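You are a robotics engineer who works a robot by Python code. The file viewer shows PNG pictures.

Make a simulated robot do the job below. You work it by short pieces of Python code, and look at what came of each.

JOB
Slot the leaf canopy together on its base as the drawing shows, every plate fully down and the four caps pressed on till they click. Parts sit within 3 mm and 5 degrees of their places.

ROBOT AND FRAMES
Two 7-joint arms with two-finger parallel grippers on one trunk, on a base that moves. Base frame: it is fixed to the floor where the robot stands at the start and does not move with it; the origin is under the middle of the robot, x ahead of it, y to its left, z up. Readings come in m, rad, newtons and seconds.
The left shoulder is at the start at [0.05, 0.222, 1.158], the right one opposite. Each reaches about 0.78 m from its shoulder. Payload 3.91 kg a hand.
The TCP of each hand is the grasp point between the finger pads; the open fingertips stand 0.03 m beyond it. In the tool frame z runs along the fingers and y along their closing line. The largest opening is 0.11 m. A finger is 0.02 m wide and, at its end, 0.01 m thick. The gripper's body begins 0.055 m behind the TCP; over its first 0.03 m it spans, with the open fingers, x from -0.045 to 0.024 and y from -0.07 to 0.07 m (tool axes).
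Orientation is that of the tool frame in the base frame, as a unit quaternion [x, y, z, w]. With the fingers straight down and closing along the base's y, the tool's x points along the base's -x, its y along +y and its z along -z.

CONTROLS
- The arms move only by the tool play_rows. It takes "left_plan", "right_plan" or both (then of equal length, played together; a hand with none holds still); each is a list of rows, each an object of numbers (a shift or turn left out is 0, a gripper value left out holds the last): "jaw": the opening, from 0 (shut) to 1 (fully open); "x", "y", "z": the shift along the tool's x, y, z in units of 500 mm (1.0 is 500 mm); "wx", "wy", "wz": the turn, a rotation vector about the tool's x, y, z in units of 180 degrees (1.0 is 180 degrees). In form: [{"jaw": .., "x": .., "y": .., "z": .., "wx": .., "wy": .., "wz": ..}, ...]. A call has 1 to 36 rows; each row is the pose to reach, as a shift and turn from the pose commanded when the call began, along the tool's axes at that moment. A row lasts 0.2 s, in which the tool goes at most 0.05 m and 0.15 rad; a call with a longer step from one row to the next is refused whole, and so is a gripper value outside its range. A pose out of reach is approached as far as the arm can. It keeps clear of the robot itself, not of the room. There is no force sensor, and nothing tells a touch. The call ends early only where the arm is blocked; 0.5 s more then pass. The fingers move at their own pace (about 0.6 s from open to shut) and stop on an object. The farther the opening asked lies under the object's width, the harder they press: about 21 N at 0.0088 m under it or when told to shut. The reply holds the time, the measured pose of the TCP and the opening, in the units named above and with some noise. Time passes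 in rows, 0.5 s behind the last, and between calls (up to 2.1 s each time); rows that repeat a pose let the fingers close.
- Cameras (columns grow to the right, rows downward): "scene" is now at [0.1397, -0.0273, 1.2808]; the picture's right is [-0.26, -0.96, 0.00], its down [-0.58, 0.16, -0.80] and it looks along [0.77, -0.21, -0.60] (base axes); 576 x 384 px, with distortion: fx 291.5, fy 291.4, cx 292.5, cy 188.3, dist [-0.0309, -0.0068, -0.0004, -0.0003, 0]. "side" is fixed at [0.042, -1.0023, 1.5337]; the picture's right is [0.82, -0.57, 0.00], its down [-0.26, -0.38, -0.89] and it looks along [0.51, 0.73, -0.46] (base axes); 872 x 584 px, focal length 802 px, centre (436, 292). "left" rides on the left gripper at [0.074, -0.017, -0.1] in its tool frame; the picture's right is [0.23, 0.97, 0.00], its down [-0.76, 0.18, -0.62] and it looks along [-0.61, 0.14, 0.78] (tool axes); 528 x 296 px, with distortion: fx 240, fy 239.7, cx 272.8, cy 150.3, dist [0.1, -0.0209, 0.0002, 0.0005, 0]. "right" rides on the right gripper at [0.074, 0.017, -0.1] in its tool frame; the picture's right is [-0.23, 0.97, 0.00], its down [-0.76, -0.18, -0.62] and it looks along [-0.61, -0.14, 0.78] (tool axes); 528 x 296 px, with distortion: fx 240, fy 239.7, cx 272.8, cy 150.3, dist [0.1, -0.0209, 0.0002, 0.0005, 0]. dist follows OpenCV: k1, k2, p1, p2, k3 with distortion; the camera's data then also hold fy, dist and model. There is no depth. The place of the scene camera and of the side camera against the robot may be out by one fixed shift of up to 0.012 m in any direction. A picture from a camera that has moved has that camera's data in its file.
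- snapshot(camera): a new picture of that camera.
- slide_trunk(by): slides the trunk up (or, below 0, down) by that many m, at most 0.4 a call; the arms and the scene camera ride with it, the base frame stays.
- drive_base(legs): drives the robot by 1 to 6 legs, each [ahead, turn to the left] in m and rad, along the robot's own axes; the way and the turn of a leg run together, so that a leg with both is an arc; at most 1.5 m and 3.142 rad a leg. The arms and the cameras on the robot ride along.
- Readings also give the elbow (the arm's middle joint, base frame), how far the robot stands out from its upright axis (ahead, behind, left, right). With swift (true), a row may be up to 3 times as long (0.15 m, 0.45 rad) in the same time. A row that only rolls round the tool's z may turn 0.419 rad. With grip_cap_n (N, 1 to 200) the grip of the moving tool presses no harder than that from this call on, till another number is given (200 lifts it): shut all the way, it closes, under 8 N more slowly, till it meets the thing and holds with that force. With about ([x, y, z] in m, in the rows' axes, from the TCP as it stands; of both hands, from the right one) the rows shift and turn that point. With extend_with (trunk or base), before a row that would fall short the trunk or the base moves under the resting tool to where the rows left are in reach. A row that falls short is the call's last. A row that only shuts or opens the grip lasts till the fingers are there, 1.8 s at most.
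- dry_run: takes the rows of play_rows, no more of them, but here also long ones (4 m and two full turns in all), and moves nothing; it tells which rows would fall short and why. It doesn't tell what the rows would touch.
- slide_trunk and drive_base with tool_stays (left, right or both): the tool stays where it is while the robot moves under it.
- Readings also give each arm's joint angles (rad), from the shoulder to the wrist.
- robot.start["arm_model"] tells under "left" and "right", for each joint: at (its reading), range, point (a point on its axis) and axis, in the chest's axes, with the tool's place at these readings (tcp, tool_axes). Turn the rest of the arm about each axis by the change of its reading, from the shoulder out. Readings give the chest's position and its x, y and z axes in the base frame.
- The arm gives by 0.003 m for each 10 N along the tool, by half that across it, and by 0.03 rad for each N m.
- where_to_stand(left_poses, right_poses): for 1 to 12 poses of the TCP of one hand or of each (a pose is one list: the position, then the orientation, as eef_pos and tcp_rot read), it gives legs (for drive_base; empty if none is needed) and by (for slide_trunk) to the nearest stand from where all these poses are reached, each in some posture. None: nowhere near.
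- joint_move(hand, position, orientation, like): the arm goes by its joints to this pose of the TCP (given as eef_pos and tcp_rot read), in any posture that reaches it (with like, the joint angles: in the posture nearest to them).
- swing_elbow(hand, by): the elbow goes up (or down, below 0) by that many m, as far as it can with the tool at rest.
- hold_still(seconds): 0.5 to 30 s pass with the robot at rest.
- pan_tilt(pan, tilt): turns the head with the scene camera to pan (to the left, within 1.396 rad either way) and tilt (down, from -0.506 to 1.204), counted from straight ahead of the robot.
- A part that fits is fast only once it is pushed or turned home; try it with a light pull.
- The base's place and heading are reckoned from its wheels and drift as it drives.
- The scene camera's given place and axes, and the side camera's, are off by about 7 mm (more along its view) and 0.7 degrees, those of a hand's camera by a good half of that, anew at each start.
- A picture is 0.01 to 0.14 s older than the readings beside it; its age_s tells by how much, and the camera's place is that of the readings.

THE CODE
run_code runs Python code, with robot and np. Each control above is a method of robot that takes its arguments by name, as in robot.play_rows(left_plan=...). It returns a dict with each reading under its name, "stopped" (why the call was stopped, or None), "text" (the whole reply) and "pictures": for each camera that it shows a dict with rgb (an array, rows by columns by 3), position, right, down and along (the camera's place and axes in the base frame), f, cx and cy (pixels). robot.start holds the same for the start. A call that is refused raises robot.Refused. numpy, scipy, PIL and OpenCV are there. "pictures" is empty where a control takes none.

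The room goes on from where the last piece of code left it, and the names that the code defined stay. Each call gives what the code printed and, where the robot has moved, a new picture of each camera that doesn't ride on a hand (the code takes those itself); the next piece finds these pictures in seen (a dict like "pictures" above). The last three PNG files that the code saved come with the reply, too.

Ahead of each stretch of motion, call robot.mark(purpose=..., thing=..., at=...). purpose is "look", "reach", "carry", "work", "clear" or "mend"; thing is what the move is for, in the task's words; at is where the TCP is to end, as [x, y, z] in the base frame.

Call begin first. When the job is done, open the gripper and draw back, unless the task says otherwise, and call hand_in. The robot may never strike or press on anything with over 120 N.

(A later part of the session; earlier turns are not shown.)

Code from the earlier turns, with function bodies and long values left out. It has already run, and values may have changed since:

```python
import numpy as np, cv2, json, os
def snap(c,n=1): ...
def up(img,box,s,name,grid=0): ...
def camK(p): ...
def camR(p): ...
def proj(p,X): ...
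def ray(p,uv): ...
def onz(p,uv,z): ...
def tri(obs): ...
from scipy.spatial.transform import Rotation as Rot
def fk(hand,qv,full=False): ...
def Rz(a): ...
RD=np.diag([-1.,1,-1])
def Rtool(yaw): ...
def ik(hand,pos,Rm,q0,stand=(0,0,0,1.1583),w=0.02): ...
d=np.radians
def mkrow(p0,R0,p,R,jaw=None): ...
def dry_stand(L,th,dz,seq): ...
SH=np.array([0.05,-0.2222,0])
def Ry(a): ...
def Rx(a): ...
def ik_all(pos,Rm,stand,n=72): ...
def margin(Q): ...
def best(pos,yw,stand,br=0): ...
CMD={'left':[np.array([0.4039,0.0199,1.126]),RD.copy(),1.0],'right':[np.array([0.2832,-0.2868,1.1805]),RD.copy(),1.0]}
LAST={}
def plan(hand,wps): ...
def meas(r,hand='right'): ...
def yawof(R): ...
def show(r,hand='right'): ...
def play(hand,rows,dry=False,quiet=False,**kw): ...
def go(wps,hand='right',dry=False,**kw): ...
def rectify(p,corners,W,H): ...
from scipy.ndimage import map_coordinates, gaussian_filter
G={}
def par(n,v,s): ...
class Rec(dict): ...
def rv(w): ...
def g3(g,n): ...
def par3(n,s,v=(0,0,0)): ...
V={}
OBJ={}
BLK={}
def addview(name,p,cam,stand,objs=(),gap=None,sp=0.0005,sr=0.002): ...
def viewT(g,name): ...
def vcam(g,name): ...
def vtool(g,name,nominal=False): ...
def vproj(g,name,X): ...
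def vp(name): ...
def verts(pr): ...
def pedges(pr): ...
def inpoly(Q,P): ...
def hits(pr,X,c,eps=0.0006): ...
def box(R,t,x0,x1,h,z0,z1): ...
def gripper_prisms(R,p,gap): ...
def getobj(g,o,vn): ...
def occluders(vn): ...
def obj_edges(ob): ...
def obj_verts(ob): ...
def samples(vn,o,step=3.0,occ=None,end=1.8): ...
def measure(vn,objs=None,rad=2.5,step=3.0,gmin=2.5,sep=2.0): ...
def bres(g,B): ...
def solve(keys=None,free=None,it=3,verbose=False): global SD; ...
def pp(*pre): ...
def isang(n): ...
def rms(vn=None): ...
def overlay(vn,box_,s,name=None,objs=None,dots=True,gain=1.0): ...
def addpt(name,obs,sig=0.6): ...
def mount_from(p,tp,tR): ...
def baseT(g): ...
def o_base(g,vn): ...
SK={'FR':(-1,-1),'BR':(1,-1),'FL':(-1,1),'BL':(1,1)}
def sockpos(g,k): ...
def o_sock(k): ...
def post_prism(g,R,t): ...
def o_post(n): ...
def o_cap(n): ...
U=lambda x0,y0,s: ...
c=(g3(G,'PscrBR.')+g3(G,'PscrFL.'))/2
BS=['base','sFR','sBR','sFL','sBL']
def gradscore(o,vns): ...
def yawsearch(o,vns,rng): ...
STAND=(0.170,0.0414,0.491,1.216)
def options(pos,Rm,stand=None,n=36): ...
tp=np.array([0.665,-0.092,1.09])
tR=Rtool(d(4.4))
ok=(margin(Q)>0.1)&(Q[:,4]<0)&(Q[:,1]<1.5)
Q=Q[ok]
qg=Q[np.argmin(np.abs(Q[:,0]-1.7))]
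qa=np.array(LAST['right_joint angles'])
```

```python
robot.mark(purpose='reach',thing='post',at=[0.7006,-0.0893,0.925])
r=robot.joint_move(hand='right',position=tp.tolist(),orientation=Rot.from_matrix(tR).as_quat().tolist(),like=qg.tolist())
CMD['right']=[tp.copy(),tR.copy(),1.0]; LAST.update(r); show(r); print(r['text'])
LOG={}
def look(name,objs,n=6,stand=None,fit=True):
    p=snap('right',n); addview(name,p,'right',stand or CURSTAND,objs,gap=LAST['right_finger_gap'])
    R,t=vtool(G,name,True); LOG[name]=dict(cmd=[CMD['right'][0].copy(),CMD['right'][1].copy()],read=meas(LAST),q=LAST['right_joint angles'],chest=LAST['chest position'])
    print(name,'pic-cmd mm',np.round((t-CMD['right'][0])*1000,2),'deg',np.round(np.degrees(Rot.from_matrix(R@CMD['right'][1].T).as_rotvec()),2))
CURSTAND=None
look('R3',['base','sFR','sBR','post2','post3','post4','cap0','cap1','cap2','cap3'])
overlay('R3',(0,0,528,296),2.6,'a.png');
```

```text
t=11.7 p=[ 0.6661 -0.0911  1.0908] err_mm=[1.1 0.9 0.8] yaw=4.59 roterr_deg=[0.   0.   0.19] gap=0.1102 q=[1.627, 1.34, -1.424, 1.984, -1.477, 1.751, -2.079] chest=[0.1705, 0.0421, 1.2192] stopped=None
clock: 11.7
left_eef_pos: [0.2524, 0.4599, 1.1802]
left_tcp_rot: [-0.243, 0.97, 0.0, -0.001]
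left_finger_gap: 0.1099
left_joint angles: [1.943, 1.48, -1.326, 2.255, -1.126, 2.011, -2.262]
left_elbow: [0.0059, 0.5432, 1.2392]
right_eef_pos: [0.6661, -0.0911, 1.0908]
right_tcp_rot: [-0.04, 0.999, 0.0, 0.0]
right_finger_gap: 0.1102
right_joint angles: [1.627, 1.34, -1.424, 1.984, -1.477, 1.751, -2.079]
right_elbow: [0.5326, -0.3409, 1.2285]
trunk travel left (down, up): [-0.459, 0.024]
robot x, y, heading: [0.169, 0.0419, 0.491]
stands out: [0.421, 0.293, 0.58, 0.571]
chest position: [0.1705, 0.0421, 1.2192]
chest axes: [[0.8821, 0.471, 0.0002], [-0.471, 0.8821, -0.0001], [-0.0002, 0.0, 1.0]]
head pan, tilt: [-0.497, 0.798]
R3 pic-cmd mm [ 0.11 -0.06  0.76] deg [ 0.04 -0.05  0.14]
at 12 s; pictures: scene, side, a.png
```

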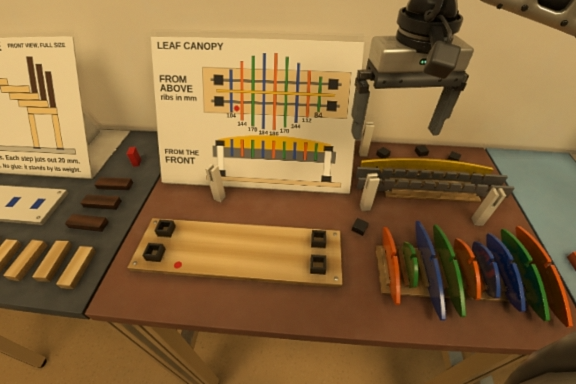

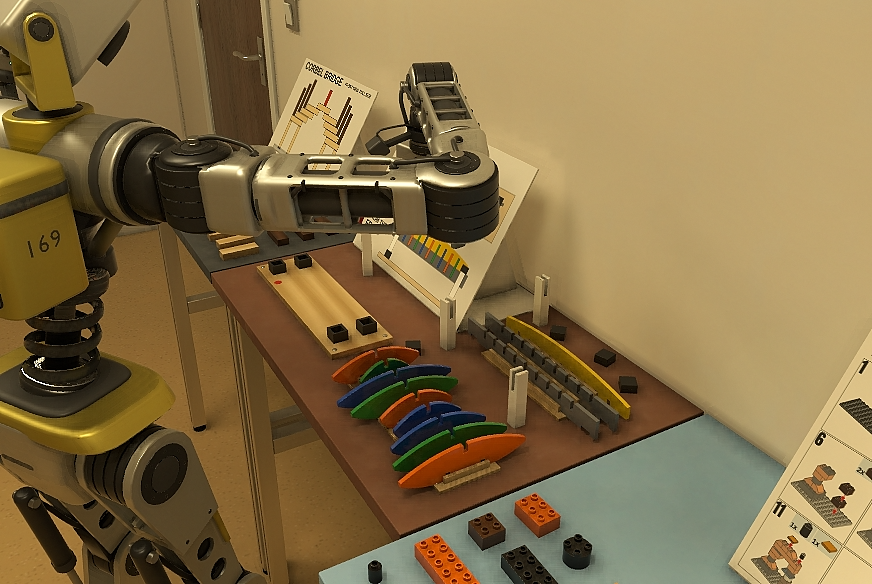

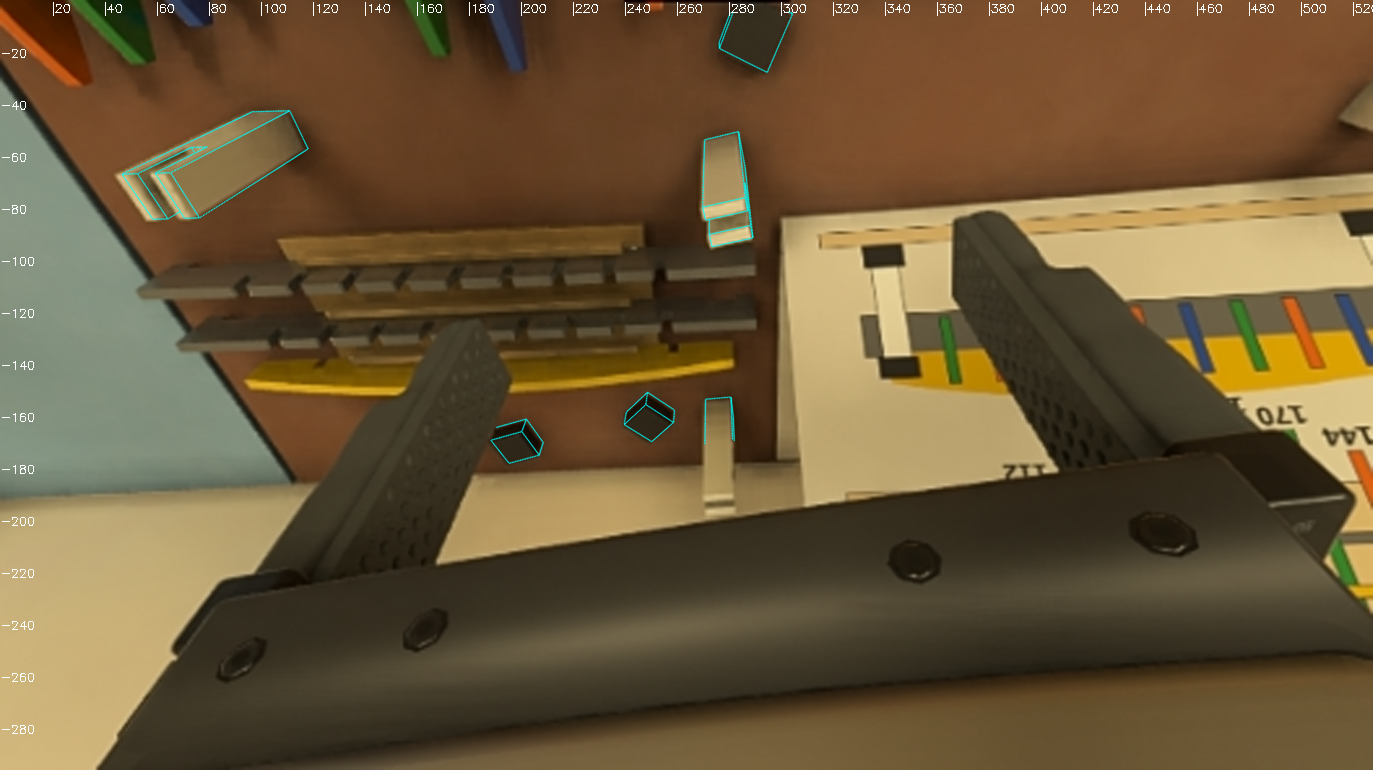

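```python
def gripper_prisms(R,p,gap):
    out=[]
    for s in (-1,1):
        out.append(box(R,p+R@[0,s*(gap/2+0.0055),0],-0.0120,0.0120,0.0058,0.0,0.032))
        out.append(box(R,p+R@[0,s*(gap/2+0.009),0],-0.0135,0.0135,0.0093,-0.06,0.006))
    return out
BODYMASK=[(-5,300),(30,290),(62,245),(80,219),(110,215),(450,163),(492,160),(535,185),(535,300)]
for vn in ['R0','R2','R3']: V[vn]['masks']=[BODYMASK]
_look=look
def look(name,objs,n=6,stand=None):
    _look(name,objs,n,stand); V[name]['masks']=[BODYMASK]
V['R3']['objs']=['post2','post3','post4','cap0','cap1','cap2']
for rad in (2.5,1.5):
    measure('R3',rad=rad,step=2.0); solve(it=2)
pp('right.','R3.','zt','post2'); rms('R3')
R,t=vtool(G,'R3')
for s in (-1,1):
    for x in (-0.01,0.01): print(s,x,vproj(G,'R3',np.array([t+R@[x,s*0.0551,0.03],t+R@[x,s*0.0551,-0.02]])).round(1).tolist())
im=V['R3']['p']['fl']; im=np.clip(255*(im/255)**0.6,0,255).astype(np.uint8)
up(im,(90,110,220,240),8,'a.png',10); up(im,(350,70,480,200),8,'b.png',10)
Cg=snap('scene',6); up(Cg['rgb'],(340,0,490,150),7,'c.png',10)
```

```text
right.tx=1.48(1.45)  right.ty=-0.55(1.73)  right.tz=-0.68(1.85)  right.rx=-0.14(0.11)  right.ry=0.16(0.13)  right.rz=0.06(0.15)  right.f=-0.13(1.77)  right.cx=-120.27(262.01)  right.cy=-412.21(339.32)
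R3.tx=-0.01(0.45)  R3.ty=0.11(0.45)  R3.tz=-0.42(0.44)  R3.rx=0.02(0.09)  R3.ry=0.10(0.08)  R3.rz=0.02(0.08)
zt=850.93(2.43)
post2.x=699.10(1.49)  post2.y=-89.25(1.45)  post2.h=4.29(0.41)
R3/post2:53:0.13  R3/post3:143:0.20  R3/post4:27:0.06  R3/cap0:21:0.37  R3/cap1:29:0.07  R3/cap2:29:0.10
-1 -0.01 [[195.0, 144.0], [169.1, 203.1]]
-1 0.01 [[181.1, 118.9], [147.6, 175.7]]
1 -0.01 [[363.2, 111.4], [396.7, 167.3]]
1 0.01 [[363.6, 80.2], [400.9, 130.6]]
at 12 s; pictures: a.png, b.png, c.png
```

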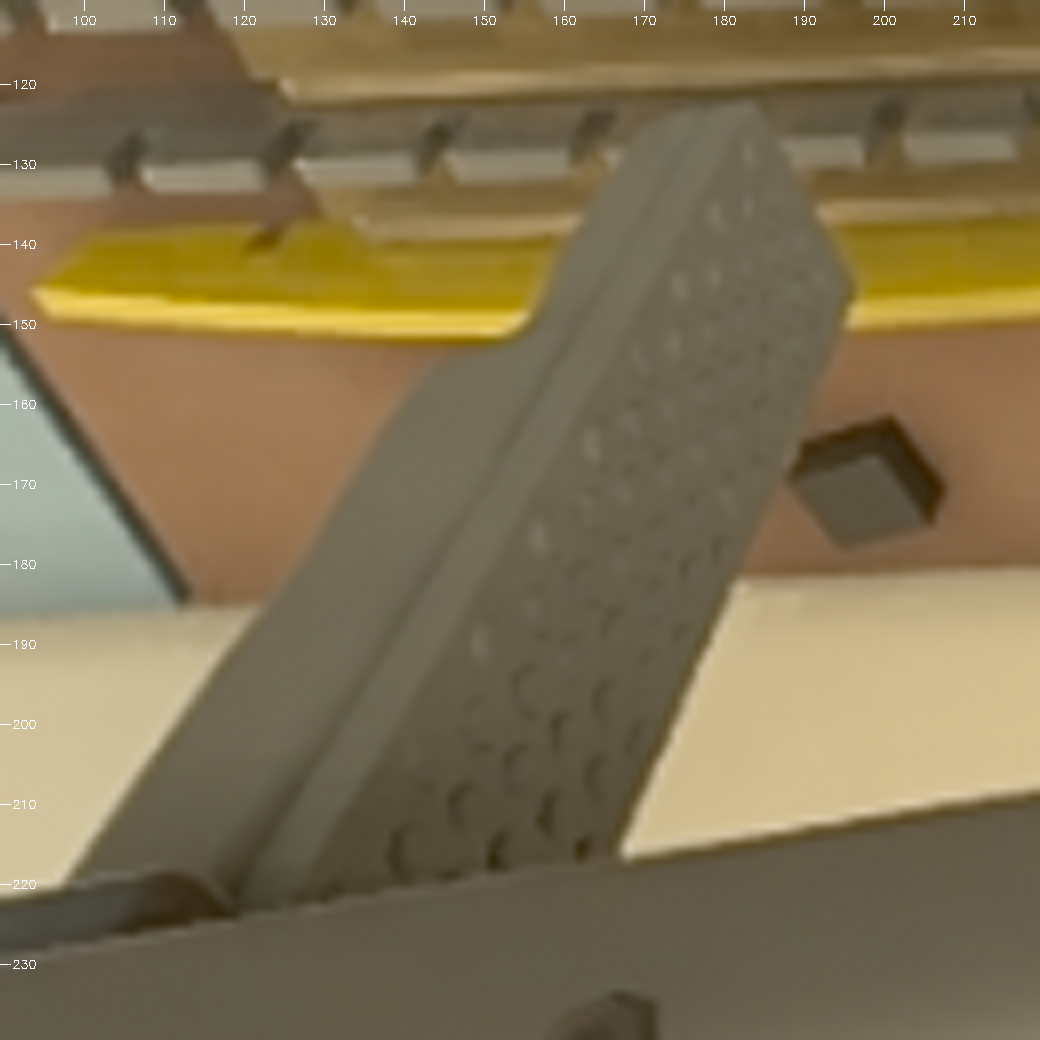

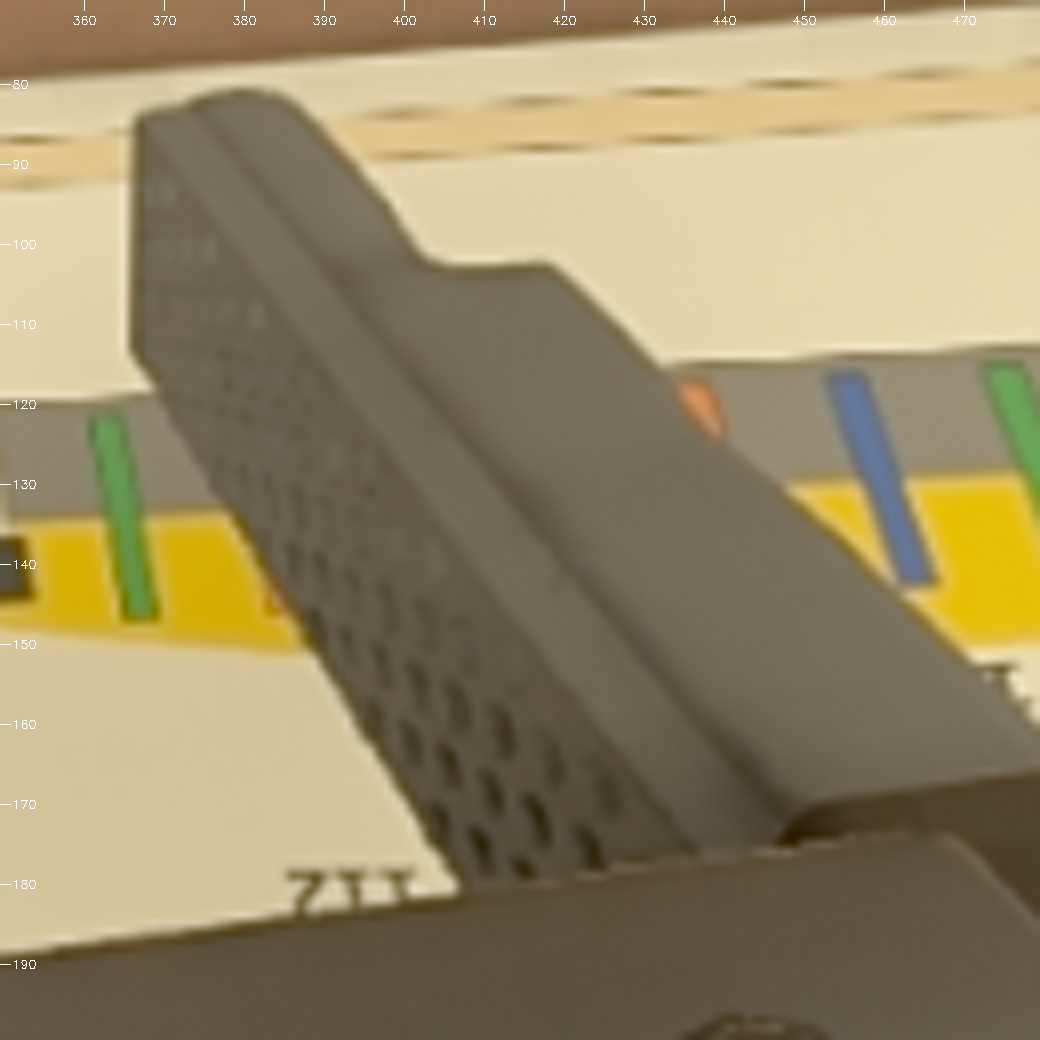

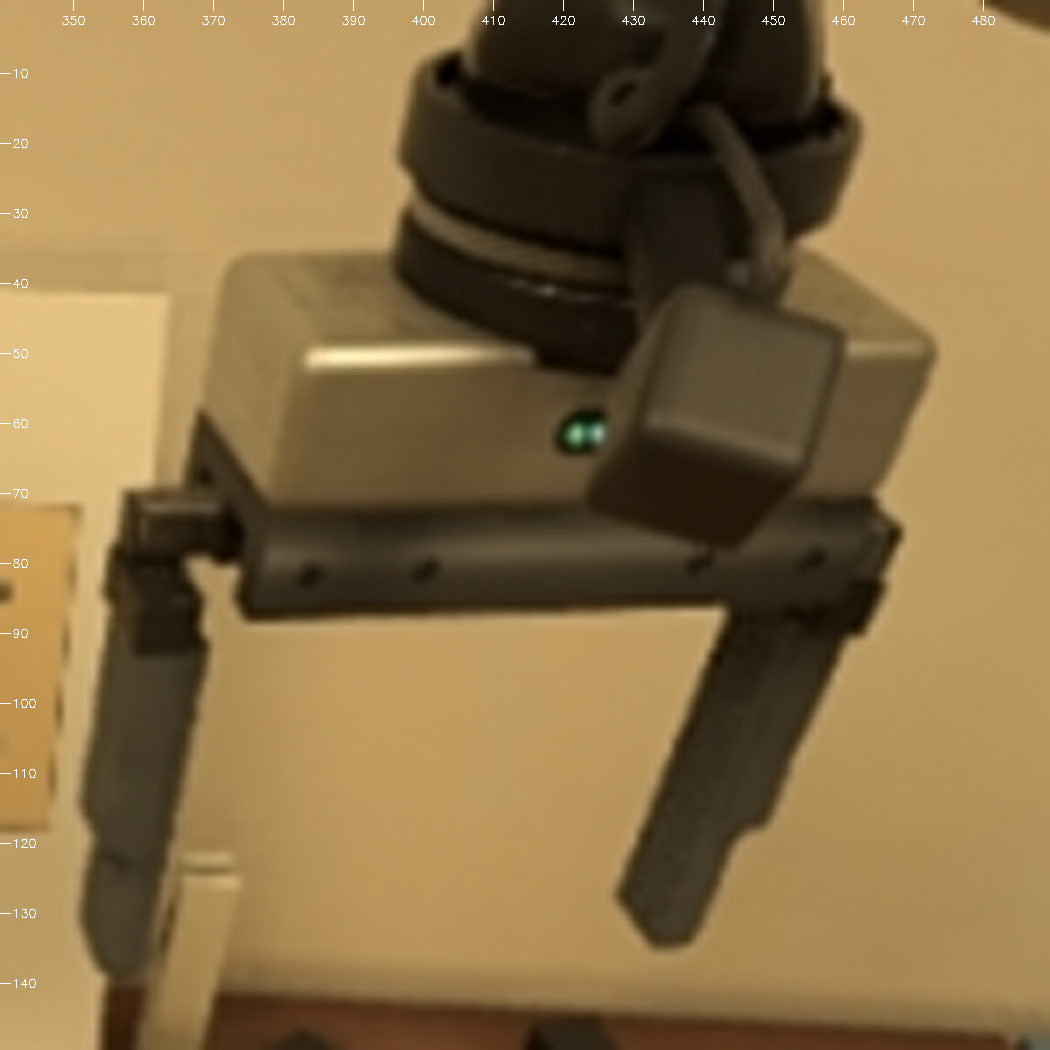

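```python
par('fing.z',0.03,0.0005);par('fing.w',0.0093,0.001);par('fing.w2',0.0105,0.002);par('fing.g',0,0.0003);par('fing.t',0,0.0003)
def o_fing(g,vn):
    R,t=vtool(g,vn); gap=V[vn]['gap']+g['fing.g']+g[vn+'.gap']; L=[]
    for s in (-1,1):
        q=lambda x,z:t+R@[x,s*(gap/2+g['fing.t']*(g['fing.z']-z)/0.06),z]
        w,w2,z=g['fing.w'],g['fing.w2'],g['fing.z']
        L+=[(q(-w,z),q(w,z)),(q(-w,z),q(-w2,-0.03)),(q(w,z),q(w2,-0.03))]
    return dict(prisms=[],lines=L)
OBJ['fing']=o_fing
def measure_f(vn,rad=2.0):
    if vn+'.gap' not in G: par(vn+'.gap',0,0.0003)
    global occluders
    o=occluders; occluders=lambda v:[]
    try:
        S=samples
        measure(vn,['fing'],rad=rad,step=3.0,gmin=2.0)
    finally: occluders=o
par('R3.gap',0,0.0003);par('R2.gap',0,0.0003)
for vn in ['R2','R3']:
    R,t=vtool(G,vn)
    for nm,s,x,q in [('a',-1,-1,(196.5,145.5)),('b',-1,1,(183.7,122)),('c',1,-1,(365.7,113.5)),('d',1,1,(366.3,83.3))]:
        BLK[('R3','f'+nm)]=dict(kind='p',vn='R3',q=np.array(q),sig=0.4,fn=lambda g,s=s,x=x:(lambda R,t:t+R@[x*g['fing.w'],s*0.055,g['fing.z']])(*vtool(g,'R3')))
solve(it=2)
def samples_noocc(vn,o,step=3.0,occ=None,end=1.8): return _samples(vn,o,step,occ if occ else [box(np.eye(3),np.zeros(3),0,1e-3,1e-3,0,1e-3)] if occ is not None else None,end)
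_samples=samples; samples=samples_noocc
for vn in ['R2','R3']: measure_f(vn)
solve(it=2)
pp('right.','fing.','zt','post2','base.'); rms('R3')
R,t=vtool(G,'R3'); p=vp('R3')
for q in [(366.3,83.3),(373,82.5),(386,82),(402,101),(418,103),(470,152),(437,176)]:
    dd=R.T@ray(p,[q])[0]; o=R.T@(p['position']-t); X=o+dd*(0.0095-o[0])/dd[0]; print(q,np.round((X-[0,0.055,0])*1000,1))
```

```text
right.tx=0.04(0.21)  right.ty=-1.94(0.39)  right.tz=-0.27(0.52)  right.rx=-0.14(0.10)  right.ry=0.17(0.09)  right.rz=0.02(0.04)  right.f=-0.82(1.72)  right.cx=-297.12(236.46)  right.cy=-351.34(336.30)
fing.z=29.94(0.49)  fing.w=9.60(0.07)  fing.w2=9.63(0.06)  fing.g=-0.16(0.22)  fing.t=0.07(0.10)
zt=850.22(1.49)
post2.x=698.00(0.68)  post2.y=-90.49(0.45)  post2.h=4.27(0.38)
base.x=595.24(0.66)  base.y=159.81(1.00)  base.h=-5.22(0.10)  base.T=10.15(0.12)  base.W=54.66(0.19)  base.L=184.36(0.64)
R3/post2:53:0.14  R3/post3:143:0.20  R3/post4:27:0.05  R3/cap0:21:0.38  R3/cap1:29:0.06  R3/cap2:29:0.11  R3/fing:119:0.11
(366.3, 83.3) [ 9.5  0.1 30.1]
(373, 82.5) [ 9.5  3.3 29.3]
(386, 82) [ 9.5  9.  26.6]
(402, 101) [9.5 8.6 4.8]
(418, 103) [ 9.5 13.4  0.5]
(470, 152) [  9.5  13.7 -34.3]
(437, 176) [  9.5   0.2 -42.6]
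at 12 s; pictures: none, as the robot has not moved
```

```python
J=lambda gap:gap/0.11
def P3(n,z): return np.array([G[n+'.x'],G[n+'.y'],z])
zg=G['zt']+G['post.H']-0.012
Rg=Rtool(G['post2.h'])
w=[dict(p=P3('post2',1.0),R=Rg,jaw=J(0.042),r=0.03),dict(p=P3('post2',zg),v=0.025)]
print(go(w,dry=True)); robot.mark(purpose='reach',thing='post',at=P3('post2',zg).tolist())
r=go(w)
look('R4',['post2'])
for rad in (2.5,1.5): measure('R4',rad=rad); measure_f('R4'); solve(it=2)
pp('right.','R4.','zt','post2','post.'); rms('R4')
def intool(vn,X): R,t=vtool(G,vn); return R.T@(np.array(X)-t)
print('post bottom in tool',intool('R4',P3('post2',G['zt']))*1000)
overlay('R4',(130,0,430,230),4.5,'a.png',gain=1.4);
```

```text
every row is in reach
t=13.7 p=[ 0.6985 -0.09    0.9258] err_mm=[ 0.5  0.5 -0.2] yaw=4.13 roterr_deg=[-0.23  0.11 -0.14] gap=0.0423 q=[1.361, 1.251, -1.653, 1.805, -1.703, 1.316, -2.15] chest=[0.1709, 0.0421, 1.2166] stopped=None
R4 pic-cmd mm [ 0.88 -0.46  0.62] deg [-0.16  0.08 -0.23]
right.tx=0.55(0.16)  right.ty=-1.75(0.37)  right.tz=-0.11(0.51)  right.rx=-0.19(0.09)  right.ry=0.37(0.06)  right.rz=-0.03(0.04)  right.f=-1.66(1.64)  right.cx=-393.40(215.56)  right.cy=-228.37(332.74)
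R4.tx=-0.58(0.35)  R4.ty=0.29(0.34)  R4.tz=-0.08(0.43)  R4.rx=0.00(0.07)  R4.ry=0.18(0.09)  R4.rz=-0.01(0.11)  R4.gap=0.15(0.17)
zt=849.87(0.98)
post2.x=698.41(0.48)  post2.y=-90.85(0.33)  post2.h=4.31(0.23)
post.w=9.01(0.03)  post.H=87.85(0.24)  post.s=3.30(0.04)  post.d=32.02(0.38)
R4/post2:110:0.15  R4/fing:53:0.34
post bottom in tool [-0.4589 -0.0115 76.6785]
at 14 s; pictures: scene, side, a.png
```

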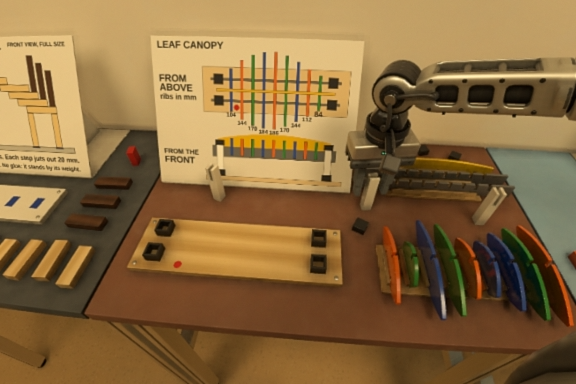

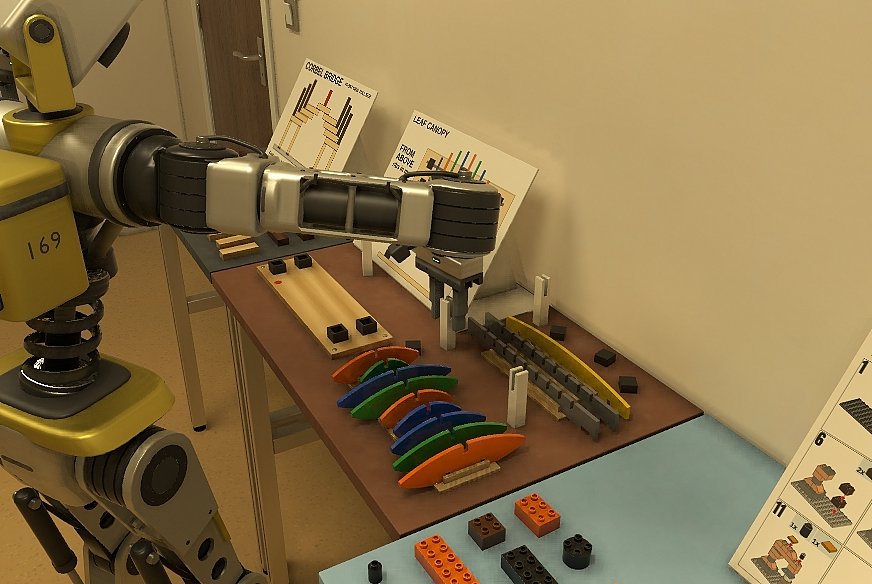

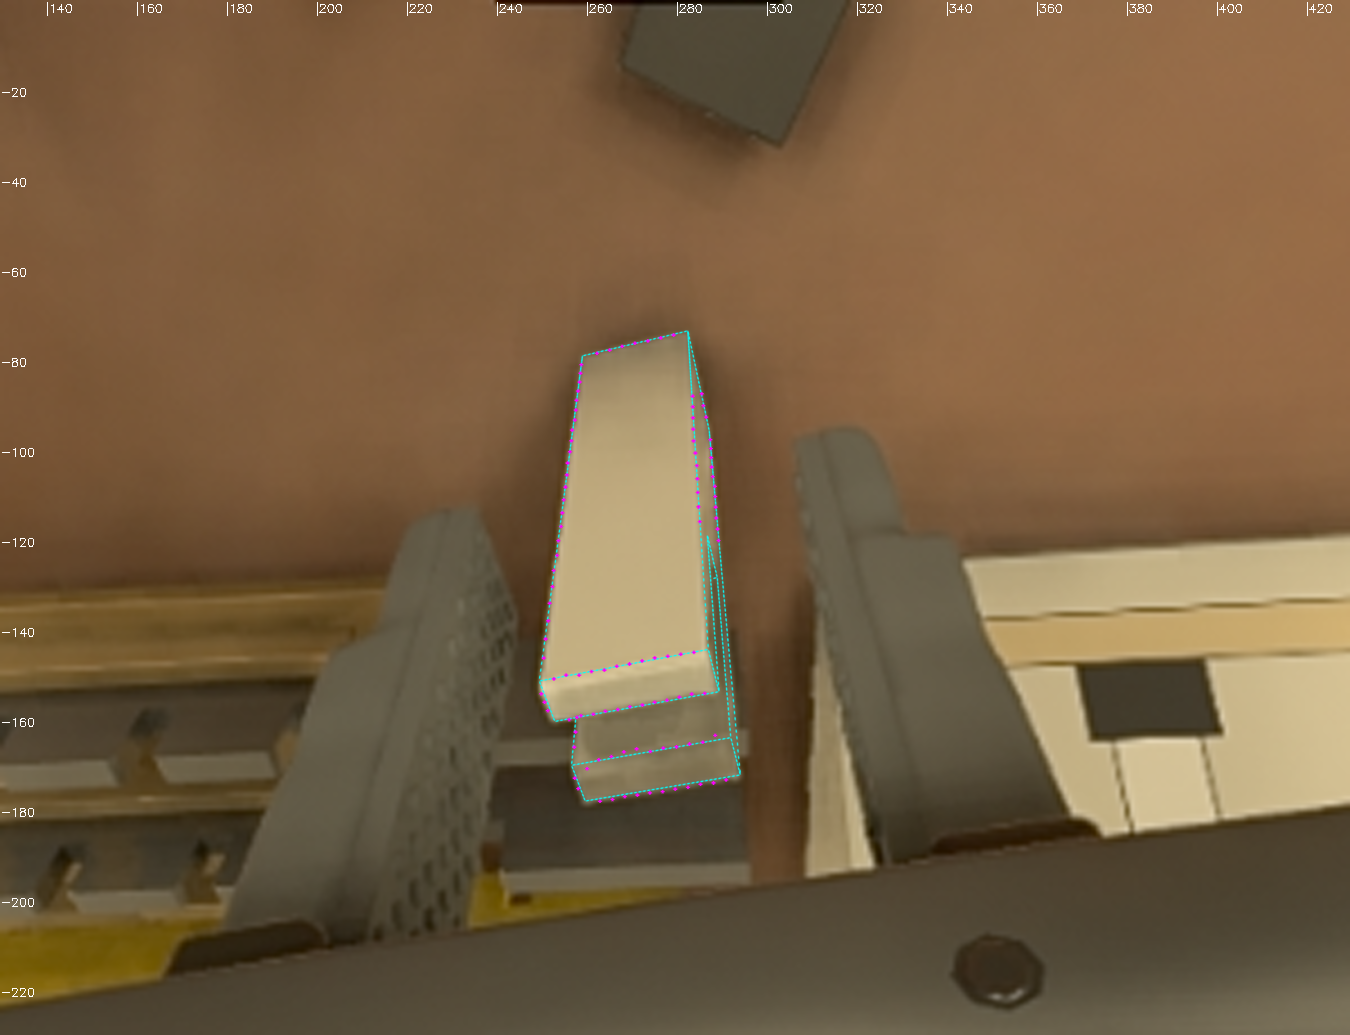

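```python
def grip(gap=0.0,**kw):
    p,R,j=CMD['right']; return play('right',[(p.copy(),R.copy(),J(gap))],**kw)
def heldT(g,n,vn):
    R,t=vtool(g,vn); return R@rv(g3(g,n+'.r'))@RD.T, t+R@g3(g,n+'.t')
def hold(n,Rw,tw,vn,st=(0.0007,0.0004,0.0005),sr=(0.003,0.006,0.003),centre=True,k=0):
    """in-hand pose from the world pose (Rw,tw) seen in view vn; the pads centre and square it"""
    R,t=vtool(G,vn); tt=R.T@(tw-t); w=Rot.from_matrix(R.T@Rw@Rz(-k*np.pi/2)@RD).as_rotvec()
    if centre: tt[1]=0; w[0]=0; w[2]=0
    par3(n+'.t',st,tt); par3(n+'.r',sr,w); print(n,'in hand',np.round(tt*1000,2),np.round(np.degrees(w),2))
def o_hpost(n,k):
    def f(g,vn):
        R,t=heldT(g,n,vn); return dict(prisms=[post_prism(g,R@Rz(k*np.pi/2),t)])
    return f
hold('hp2',Rz(G['post2.h']),P3('post2',G['zt']),'R4'); OBJ['hp2']=o_hpost('hp2',0)
r=grip()
c=sockpos(G,'BR'); Rb=Rtool(G['base.h']); p0=CMD['right'][0]
hv=c+[0,0,G['sock.H']+0.012]-Rb@g3(G,'hp2.t')
w=[dict(p=p0+[0,0,0.06],v=0.03,r=0.03),dict(p=[hv[0],hv[1],0.992],R=Rb,v=0.04,r=0.02),dict(p=hv,v=0.02)]
print(go(w,dry=True)); robot.mark(purpose='carry',thing='post',at=(hv-[0,0,0.03]).tolist())
r=go(w)
look('R5',['hp2','base','sBR','sFR'])
overlay('R5',(130,0,430,230),4.5,'a.png',gain=1.4);
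```

```text
hp2 in hand [-0.46  0.   76.68] [ 0.   -0.27  0.  ]
t=14.5 p=[ 0.6984 -0.0898  0.9257] err_mm=[ 0.4  0.7 -0.3] yaw=4.13 roterr_deg=[-0.23  0.11 -0.14] gap=0.0177 q=[1.36, 1.251, -1.653, 1.805, -1.705, 1.316, -2.15] chest=[0.1709, 0.0421, 1.2166] stopped=None
every row is in reach
t=16.6 p=[0.6072 0.0156 0.9686] err_mm=[-0.8  1.2  1.3] yaw=-5.39 roterr_deg=[ 0.    0.   -0.04] gap=0.0177 q=[1.412, 1.042, -1.607, 2.091, -1.726, 1.461, -1.497] chest=[0.1709, 0.042, 1.2181] stopped=None
R5 pic-cmd mm [-1.24  1.03 -0.5 ] deg [ 0.02 -0.   -0.13]
at 17 s; pictures: scene, side, a.png
```

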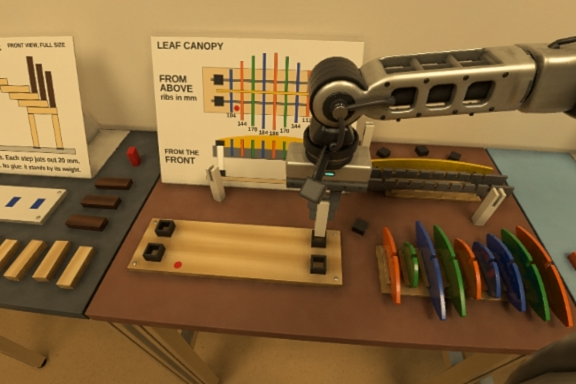

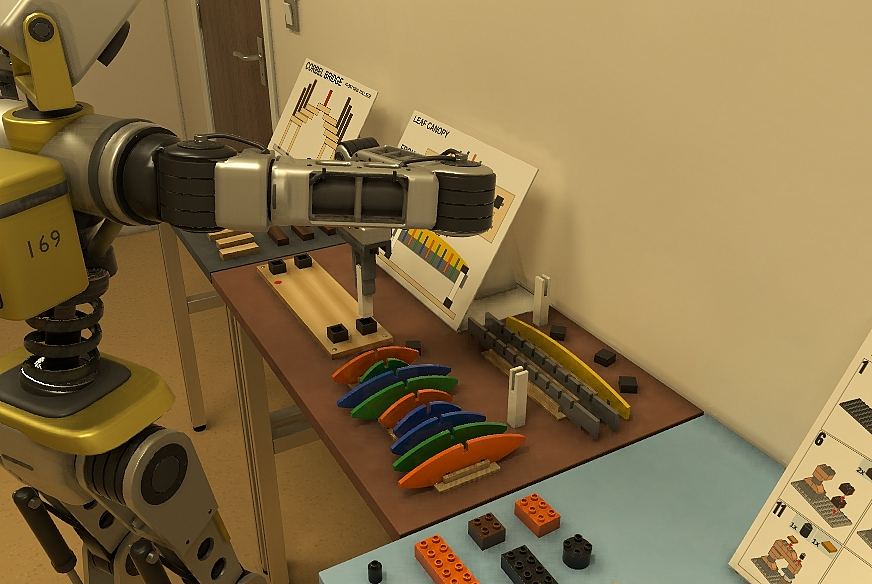

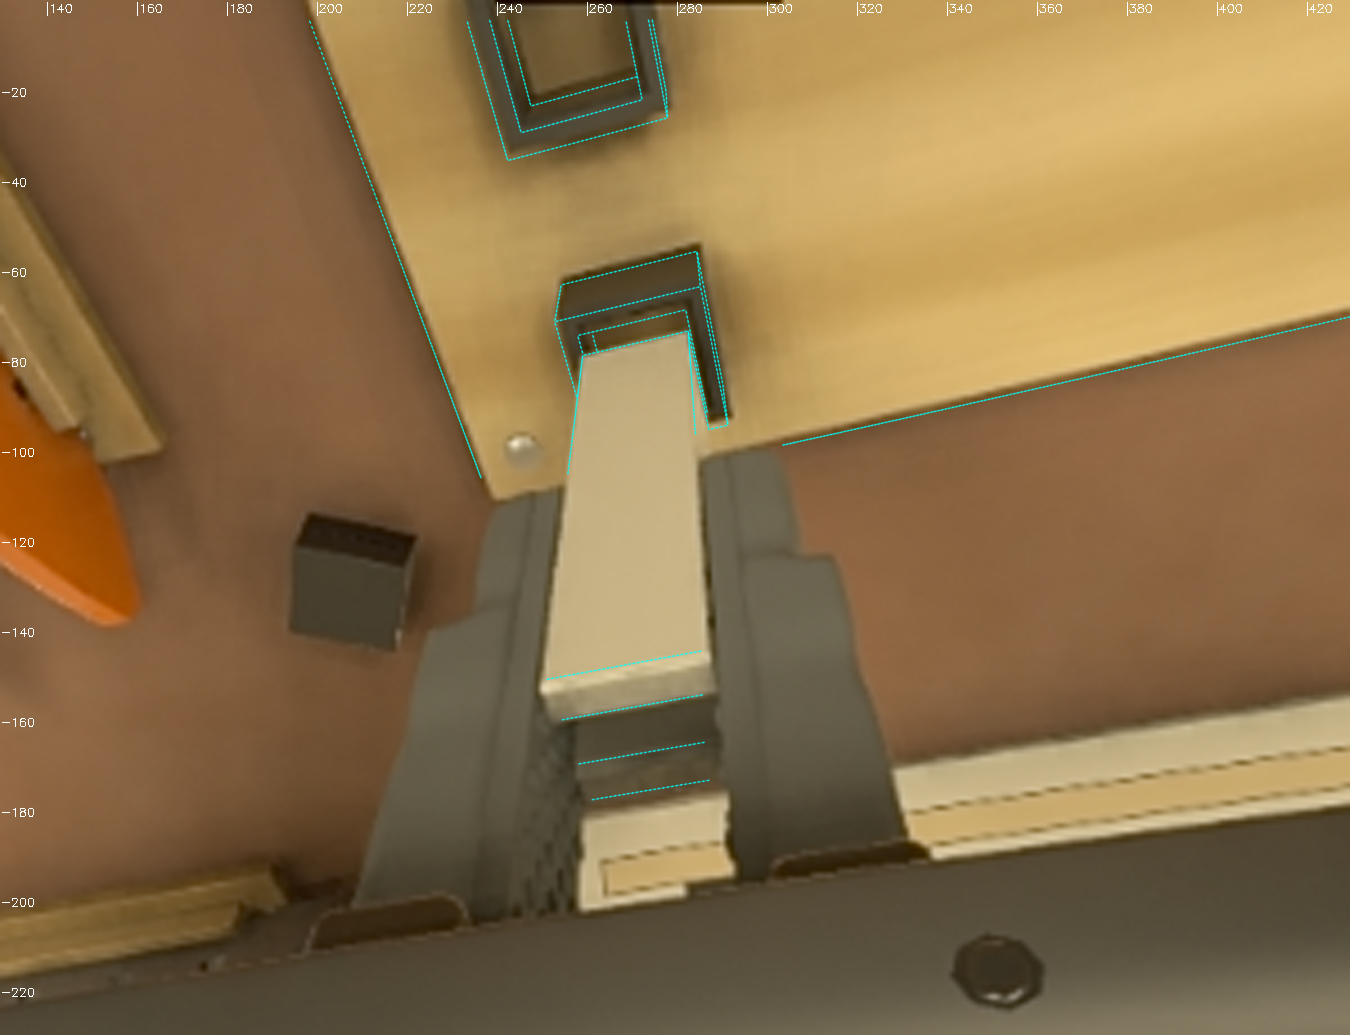

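```python
def heldT(g,n,vn):
    R,t=vtool(g,V[vn].get('tool',vn)); return R@rv(g3(g,n+'.r'))@RD.T, t+R@g3(g,n+'.t')
def seg_prism(a,b,r):
    z=b-a; L=np.linalg.norm(z); z=z/L; x=np.cross(z,[0.1,0.2,1]); x/=np.linalg.norm(x); y=np.cross(z,x)
    return box(np.c_[x,y,z],a,-r,r,r,-r,L+r)
def arm_prisms(rv_):
    R,t=vtool(G,rv_); el=np.array(V[rv_]['elbow']); wr=t-0.19*R[:,2]
    sh=np.array(LAST['chest position'])+np.array(LAST['chest axes']).T@SH
    return gripper_prisms(R,t,V[rv_]['gap'])+[box(R,t,-0.048,0.028,0.06,-0.12,-0.048),box(R,t+R@[0,0.017,0],0.03,0.11,0.028,-0.15,-0.075),box(R,t,-0.045,0.045,0.045,-0.24,-0.11),seg_prism(wr,el,0.045),seg_prism(el,sh,0.058)]
_look2=look
def look(name,objs,n=6,stand=None):
    _look2(name,objs,n,stand); V[name]['elbow']=LAST['right_elbow']
V['R5']['elbow']=LAST['right_elbow']
def look_ext(rname,sobjs=None,cobjs=None,n=5):
    out=[]
    if sobjs:
        nm='S'+rname[1:]; addview(nm,snap('side',n),'side',None,sobjs,sp=0,sr=0); out.append(nm)
    if cobjs:
        nm='C'+rname[1:]; addview(nm,snap('scene',n),'scene',CURSTAND,cobjs,sp=0.001,sr=0.003); out.append(nm)
    for nm in out: V[nm]['tool']=rname; V[nm]['extra']=arm_prisms(rname)
    return out
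V['R5']['objs']+=['cap0']
vs=['R5']+look_ext('R5',['hp2']+BS,['hp2','post1','post3','cap0']+BS)
for rad in (3,2,1.5):
    for vn in vs: measure(vn,rad=rad,step=2.5)
    solve(it=2)
pp('right.','R5.','zt','hp2','base.','sock.'); rms('R5'); rms('S5'); rms('C5')
def rel(n,vn,tgt,Rt):
    R,t=heldT(G,n,vn); e=Rt.T@(t-tgt); w=np.degrees(Rot.from_matrix(Rt.T@R).as_rotvec()); print(n,'rel mm',np.round(e*1000,2),'deg',np.round(w,2)); return e,w
rel('hp2','R5',sockpos(G,'BR'),Rz(G['base.h']))
overlay('R5',(200,0,340,130),9,'a.png',gain=1.6); overlay('S5',(320,260,400,350),12,'b.png',gain=1.4);  overlay('C5',(285,190,365,285),12,'c.png',gain=1.4);
```

```text
right.tx=0.58(0.15)  right.ty=-1.60(0.30)  right.tz=-0.48(0.40)  right.rx=-0.16(0.09)  right.ry=0.39(0.06)  right.rz=-0.03(0.04)  right.f=-1.68(1.51)  right.cx=-468.63(203.27)  right.cy=-206.79(312.03)
R5.tx=0.51(0.31)  R5.ty=-0.41(0.33)  R5.tz=0.35(0.35)  R5.rx=-0.12(0.08)  R5.ry=-0.09(0.09)  R5.rz=-0.09(0.07)
zt=849.77(0.59)
hp2.tx=-0.76(0.20)  hp2.ty=-0.10(0.10)  hp2.tz=77.04(0.40)  hp2.rx=-0.03(0.14)  hp2.ry=-0.18(0.11)  hp2.rz=-0.02(0.16)
base.x=595.54(0.45)  base.y=160.08(0.51)  base.h=-5.29(0.08)  base.T=10.29(0.10)  base.W=54.72(0.11)  base.L=184.50(0.36)
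sock.a=25.91(0.06)  sock.b=143.85(0.28)  sock.o=12.96(0.04)  sock.i=9.67(0.05)  sock.H=19.76(0.26)
R5/hp2:73:0.11  R5/base:144:0.04  R5/sBR:44:0.18  R5/sFR:69:0.31  R5/cap0:34:0.16
S5/hp2:39:0.18  S5/base:190:0.09  S5/sFR:16:0.18  S5/sBR:17:0.21  S5/sFL:14:0.08  S5/sBL:14:0.15
C5/hp2:3:0.17  C5/post1:44:0.22  C5/post3:67:0.06  C5/cap0:16:0.11  C5/base:249:0.11  C5/sFR:16:0.10  C5/sBR:17:0.20  C5/sFL:16:0.06  C5/sBL:15:0.21
hp2 rel mm [ 0.05  0.23 30.05] deg [-0.06 -0.29 -0.26]
at 17 s; pictures: a.png, b.png, c.png
```

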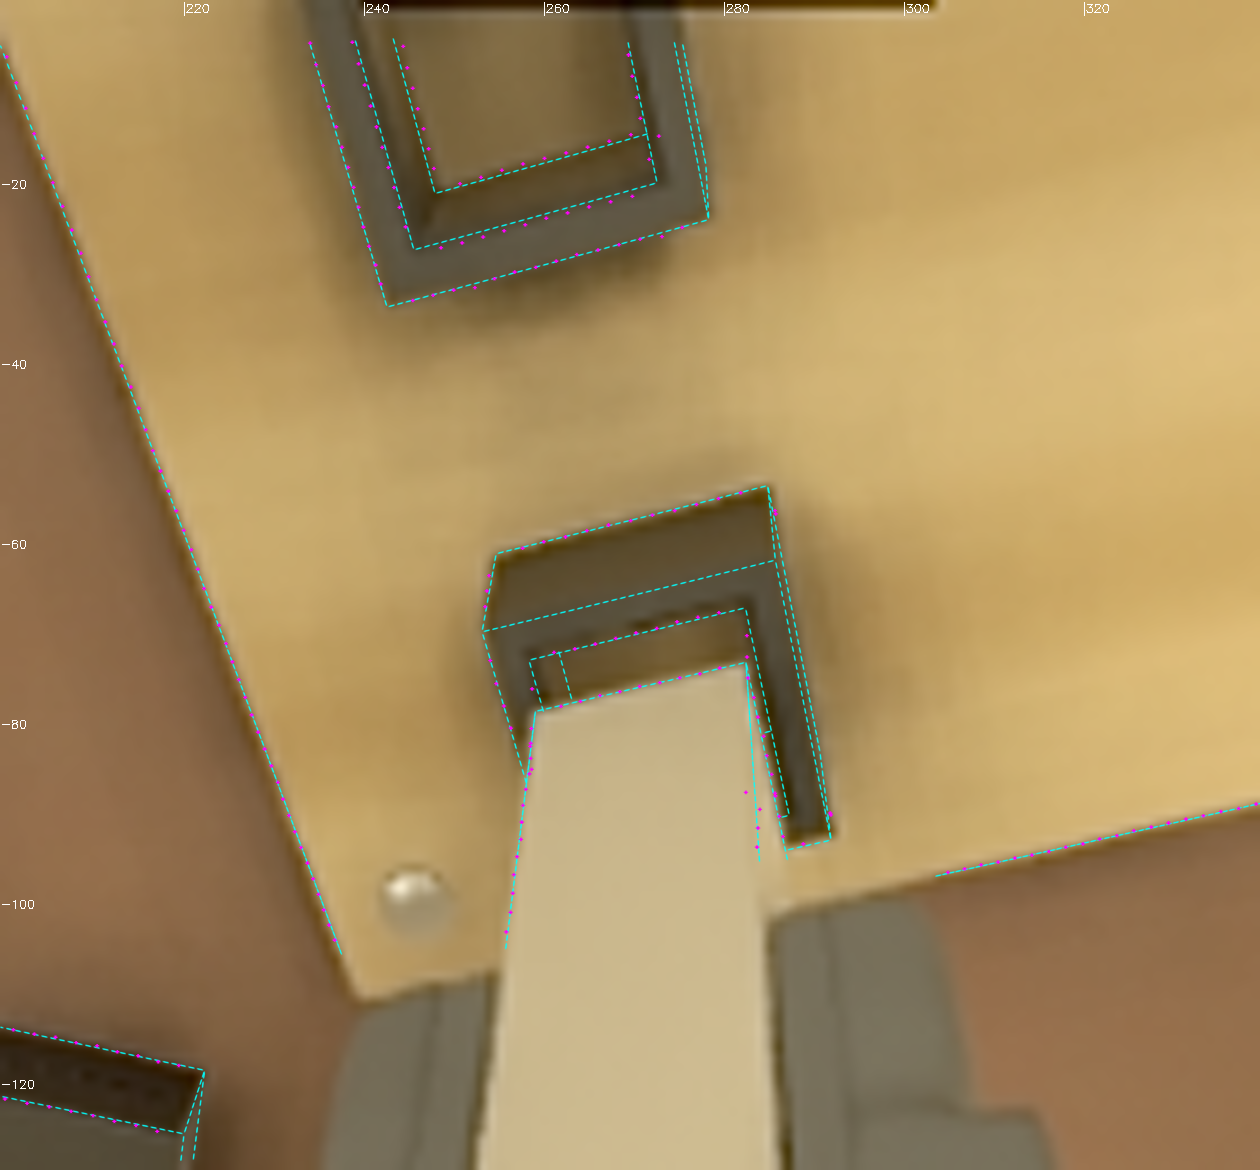

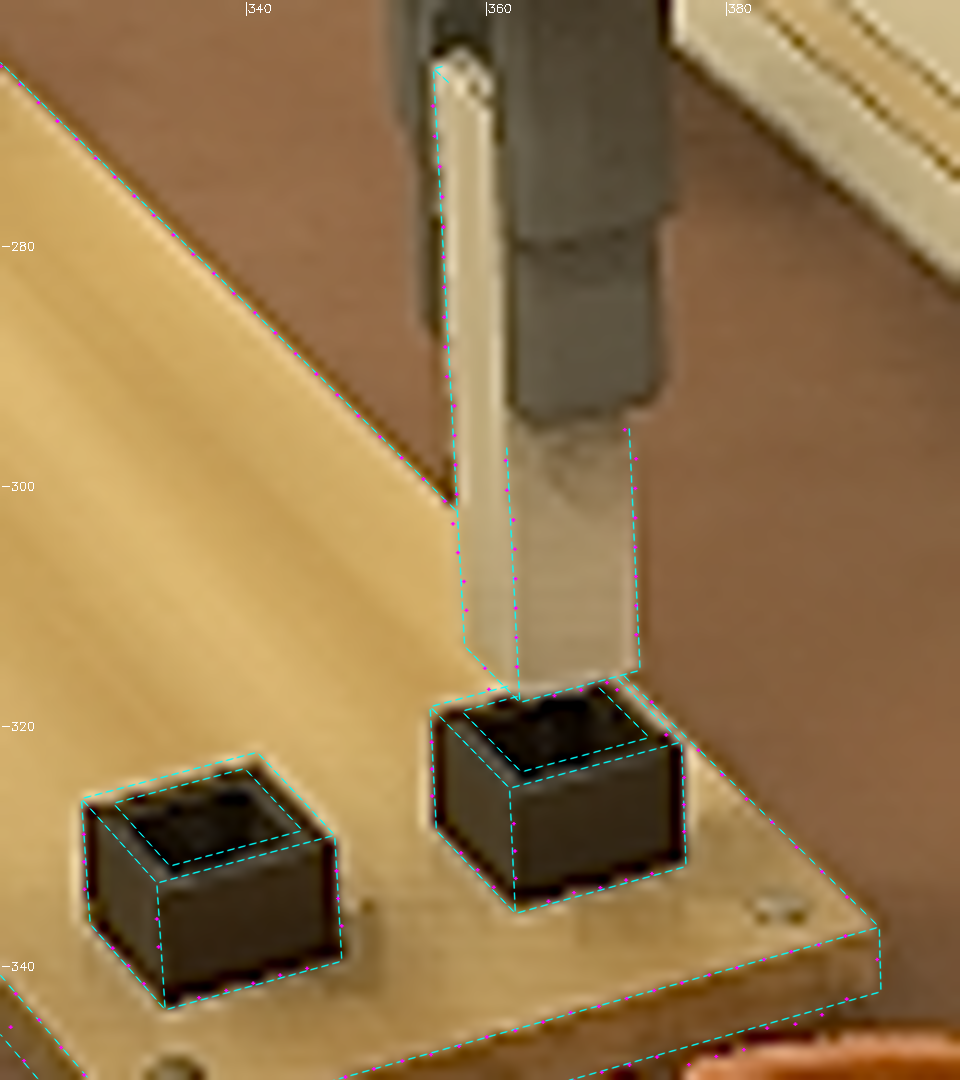

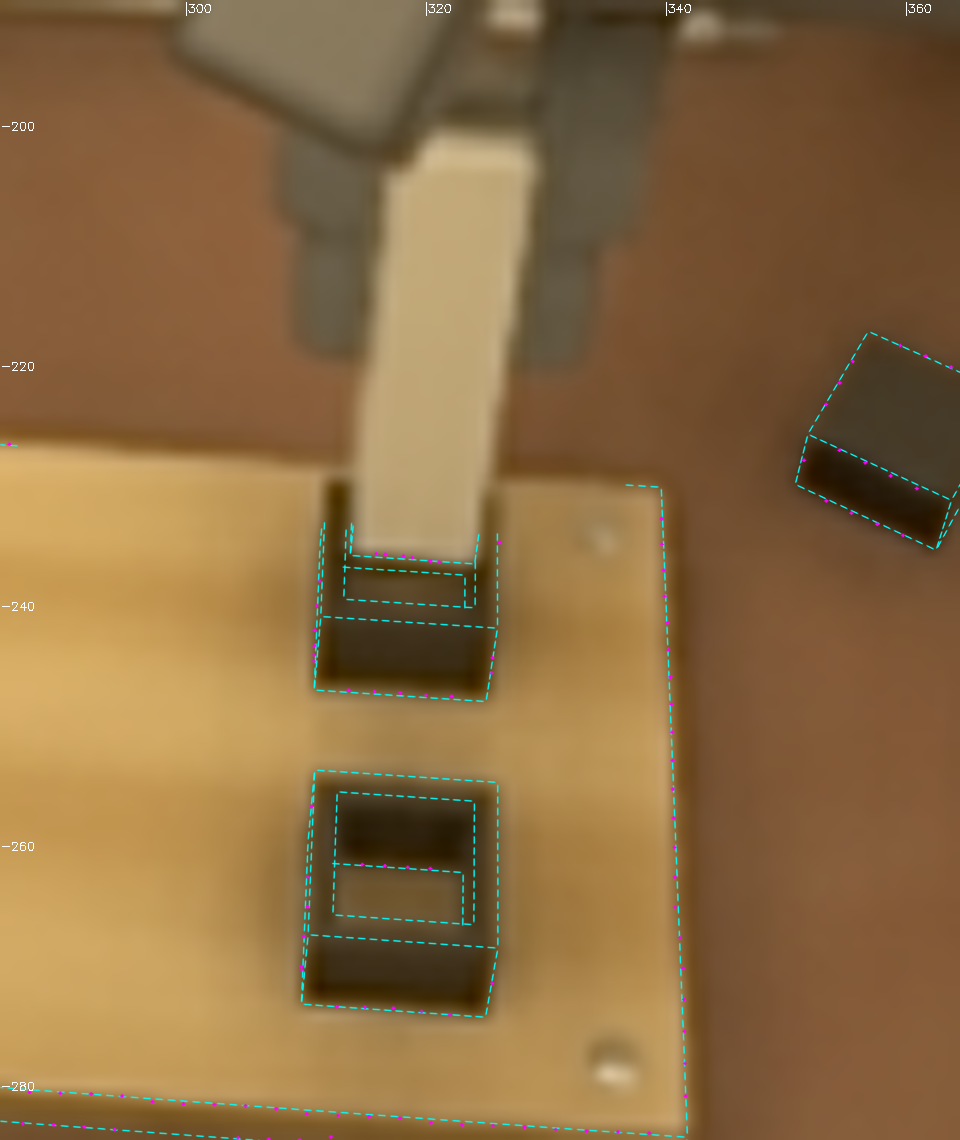

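```python
def shift(dp,v=0.005,dyaw=0,jaw=None,dR=None,**kw):
    p,R,j=CMD['right']; R2_=(Rz(dyaw) if dR is None else dR)@R
    return go([dict(p=p+np.array(dp),R=R2_,v=v,jaw=j if jaw is None else jaw)],**kw)
def fitviews(vs,rads=(2.5,1.5),full=False,step=2.5):
    for rad in rads:
        for vn in vs: measure(vn,rad=rad,step=step)
        solve(it=2) if full else solve([k for k in BLK if k[0] in vs or k[1].startswith('h') and any(k[1] in V[v]['objs'] for v in vs)],free=lambda n:n.startswith('h') or n.split('.')[0] in vs,it=3)
def verr(vn):
    R,t=vtool(G,vn); c=LOG[vn]['cmd']; print(vn,'fit-cmd mm',np.round((t-c[0])*1000,2),'deg',np.round(np.degrees(Rot.from_matrix(R@c[1].T).as_rotvec()),2))
r=shift([0,-0.0002,-0.014],v=0.006,dyaw=d(0.2))
look('R6',['hp2','base','sBR','sFR','cap0']); fitviews(['R6'])
rel('hp2','R6',sockpos(G,'BR'),Rz(G['base.h'])); rms('R6'); pp('hp2')
for vn in ['R3','R4','R5','R6']: verr(vn)
overlay('R6',(200,0,340,130),9,'a.png',gain=1.6);
```

```text
t=17.7 p=[0.6087 0.0153 0.9528] err_mm=[ 0.7  1.1 -0.5] yaw=-5.39 roterr_deg=[ 0.    0.   -0.24] gap=0.0177 q=[1.384, 1.037, -1.621, 2.077, -1.758, 1.433, -1.503] chest=[0.1709, 0.0421, 1.2181] stopped=None
R6 pic-cmd mm [-0.96  0.83 -0.83] deg [ 0.02  0.02 -0.26]
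hp2 rel mm [ 0.51 -0.06 16.67] deg [ 0.03 -0.28 -0.11]
R6/hp2:70:0.17  R6/base:146:0.04  R6/sBR:50:0.12  R6/sFR:79:0.29  R6/cap0:35:0.14
hp2.tx=-0.73(0.07)  hp2.ty=-0.09(0.06)  hp2.tz=76.84(0.14)  hp2.rx=-0.07(0.12)  hp2.ry=-0.25(0.07)  hp2.rz=-0.06(0.14)
R3 fit-cmd mm [ 0.48 -0.18  0.11] deg [ 0.09 -0.02  0.23]
R4 fit-cmd mm [0.1  0.01 0.38] deg [-0.15  0.29 -0.24]
R5 fit-cmd mm [-0.73  0.63 -0.15] deg [-0.1  -0.1  -0.22]
R6 fit-cmd mm [-0.17  0.4   0.28] deg [-0.04 -0.03 -0.32]
at 18 s; pictures: scene, side, a.png
```

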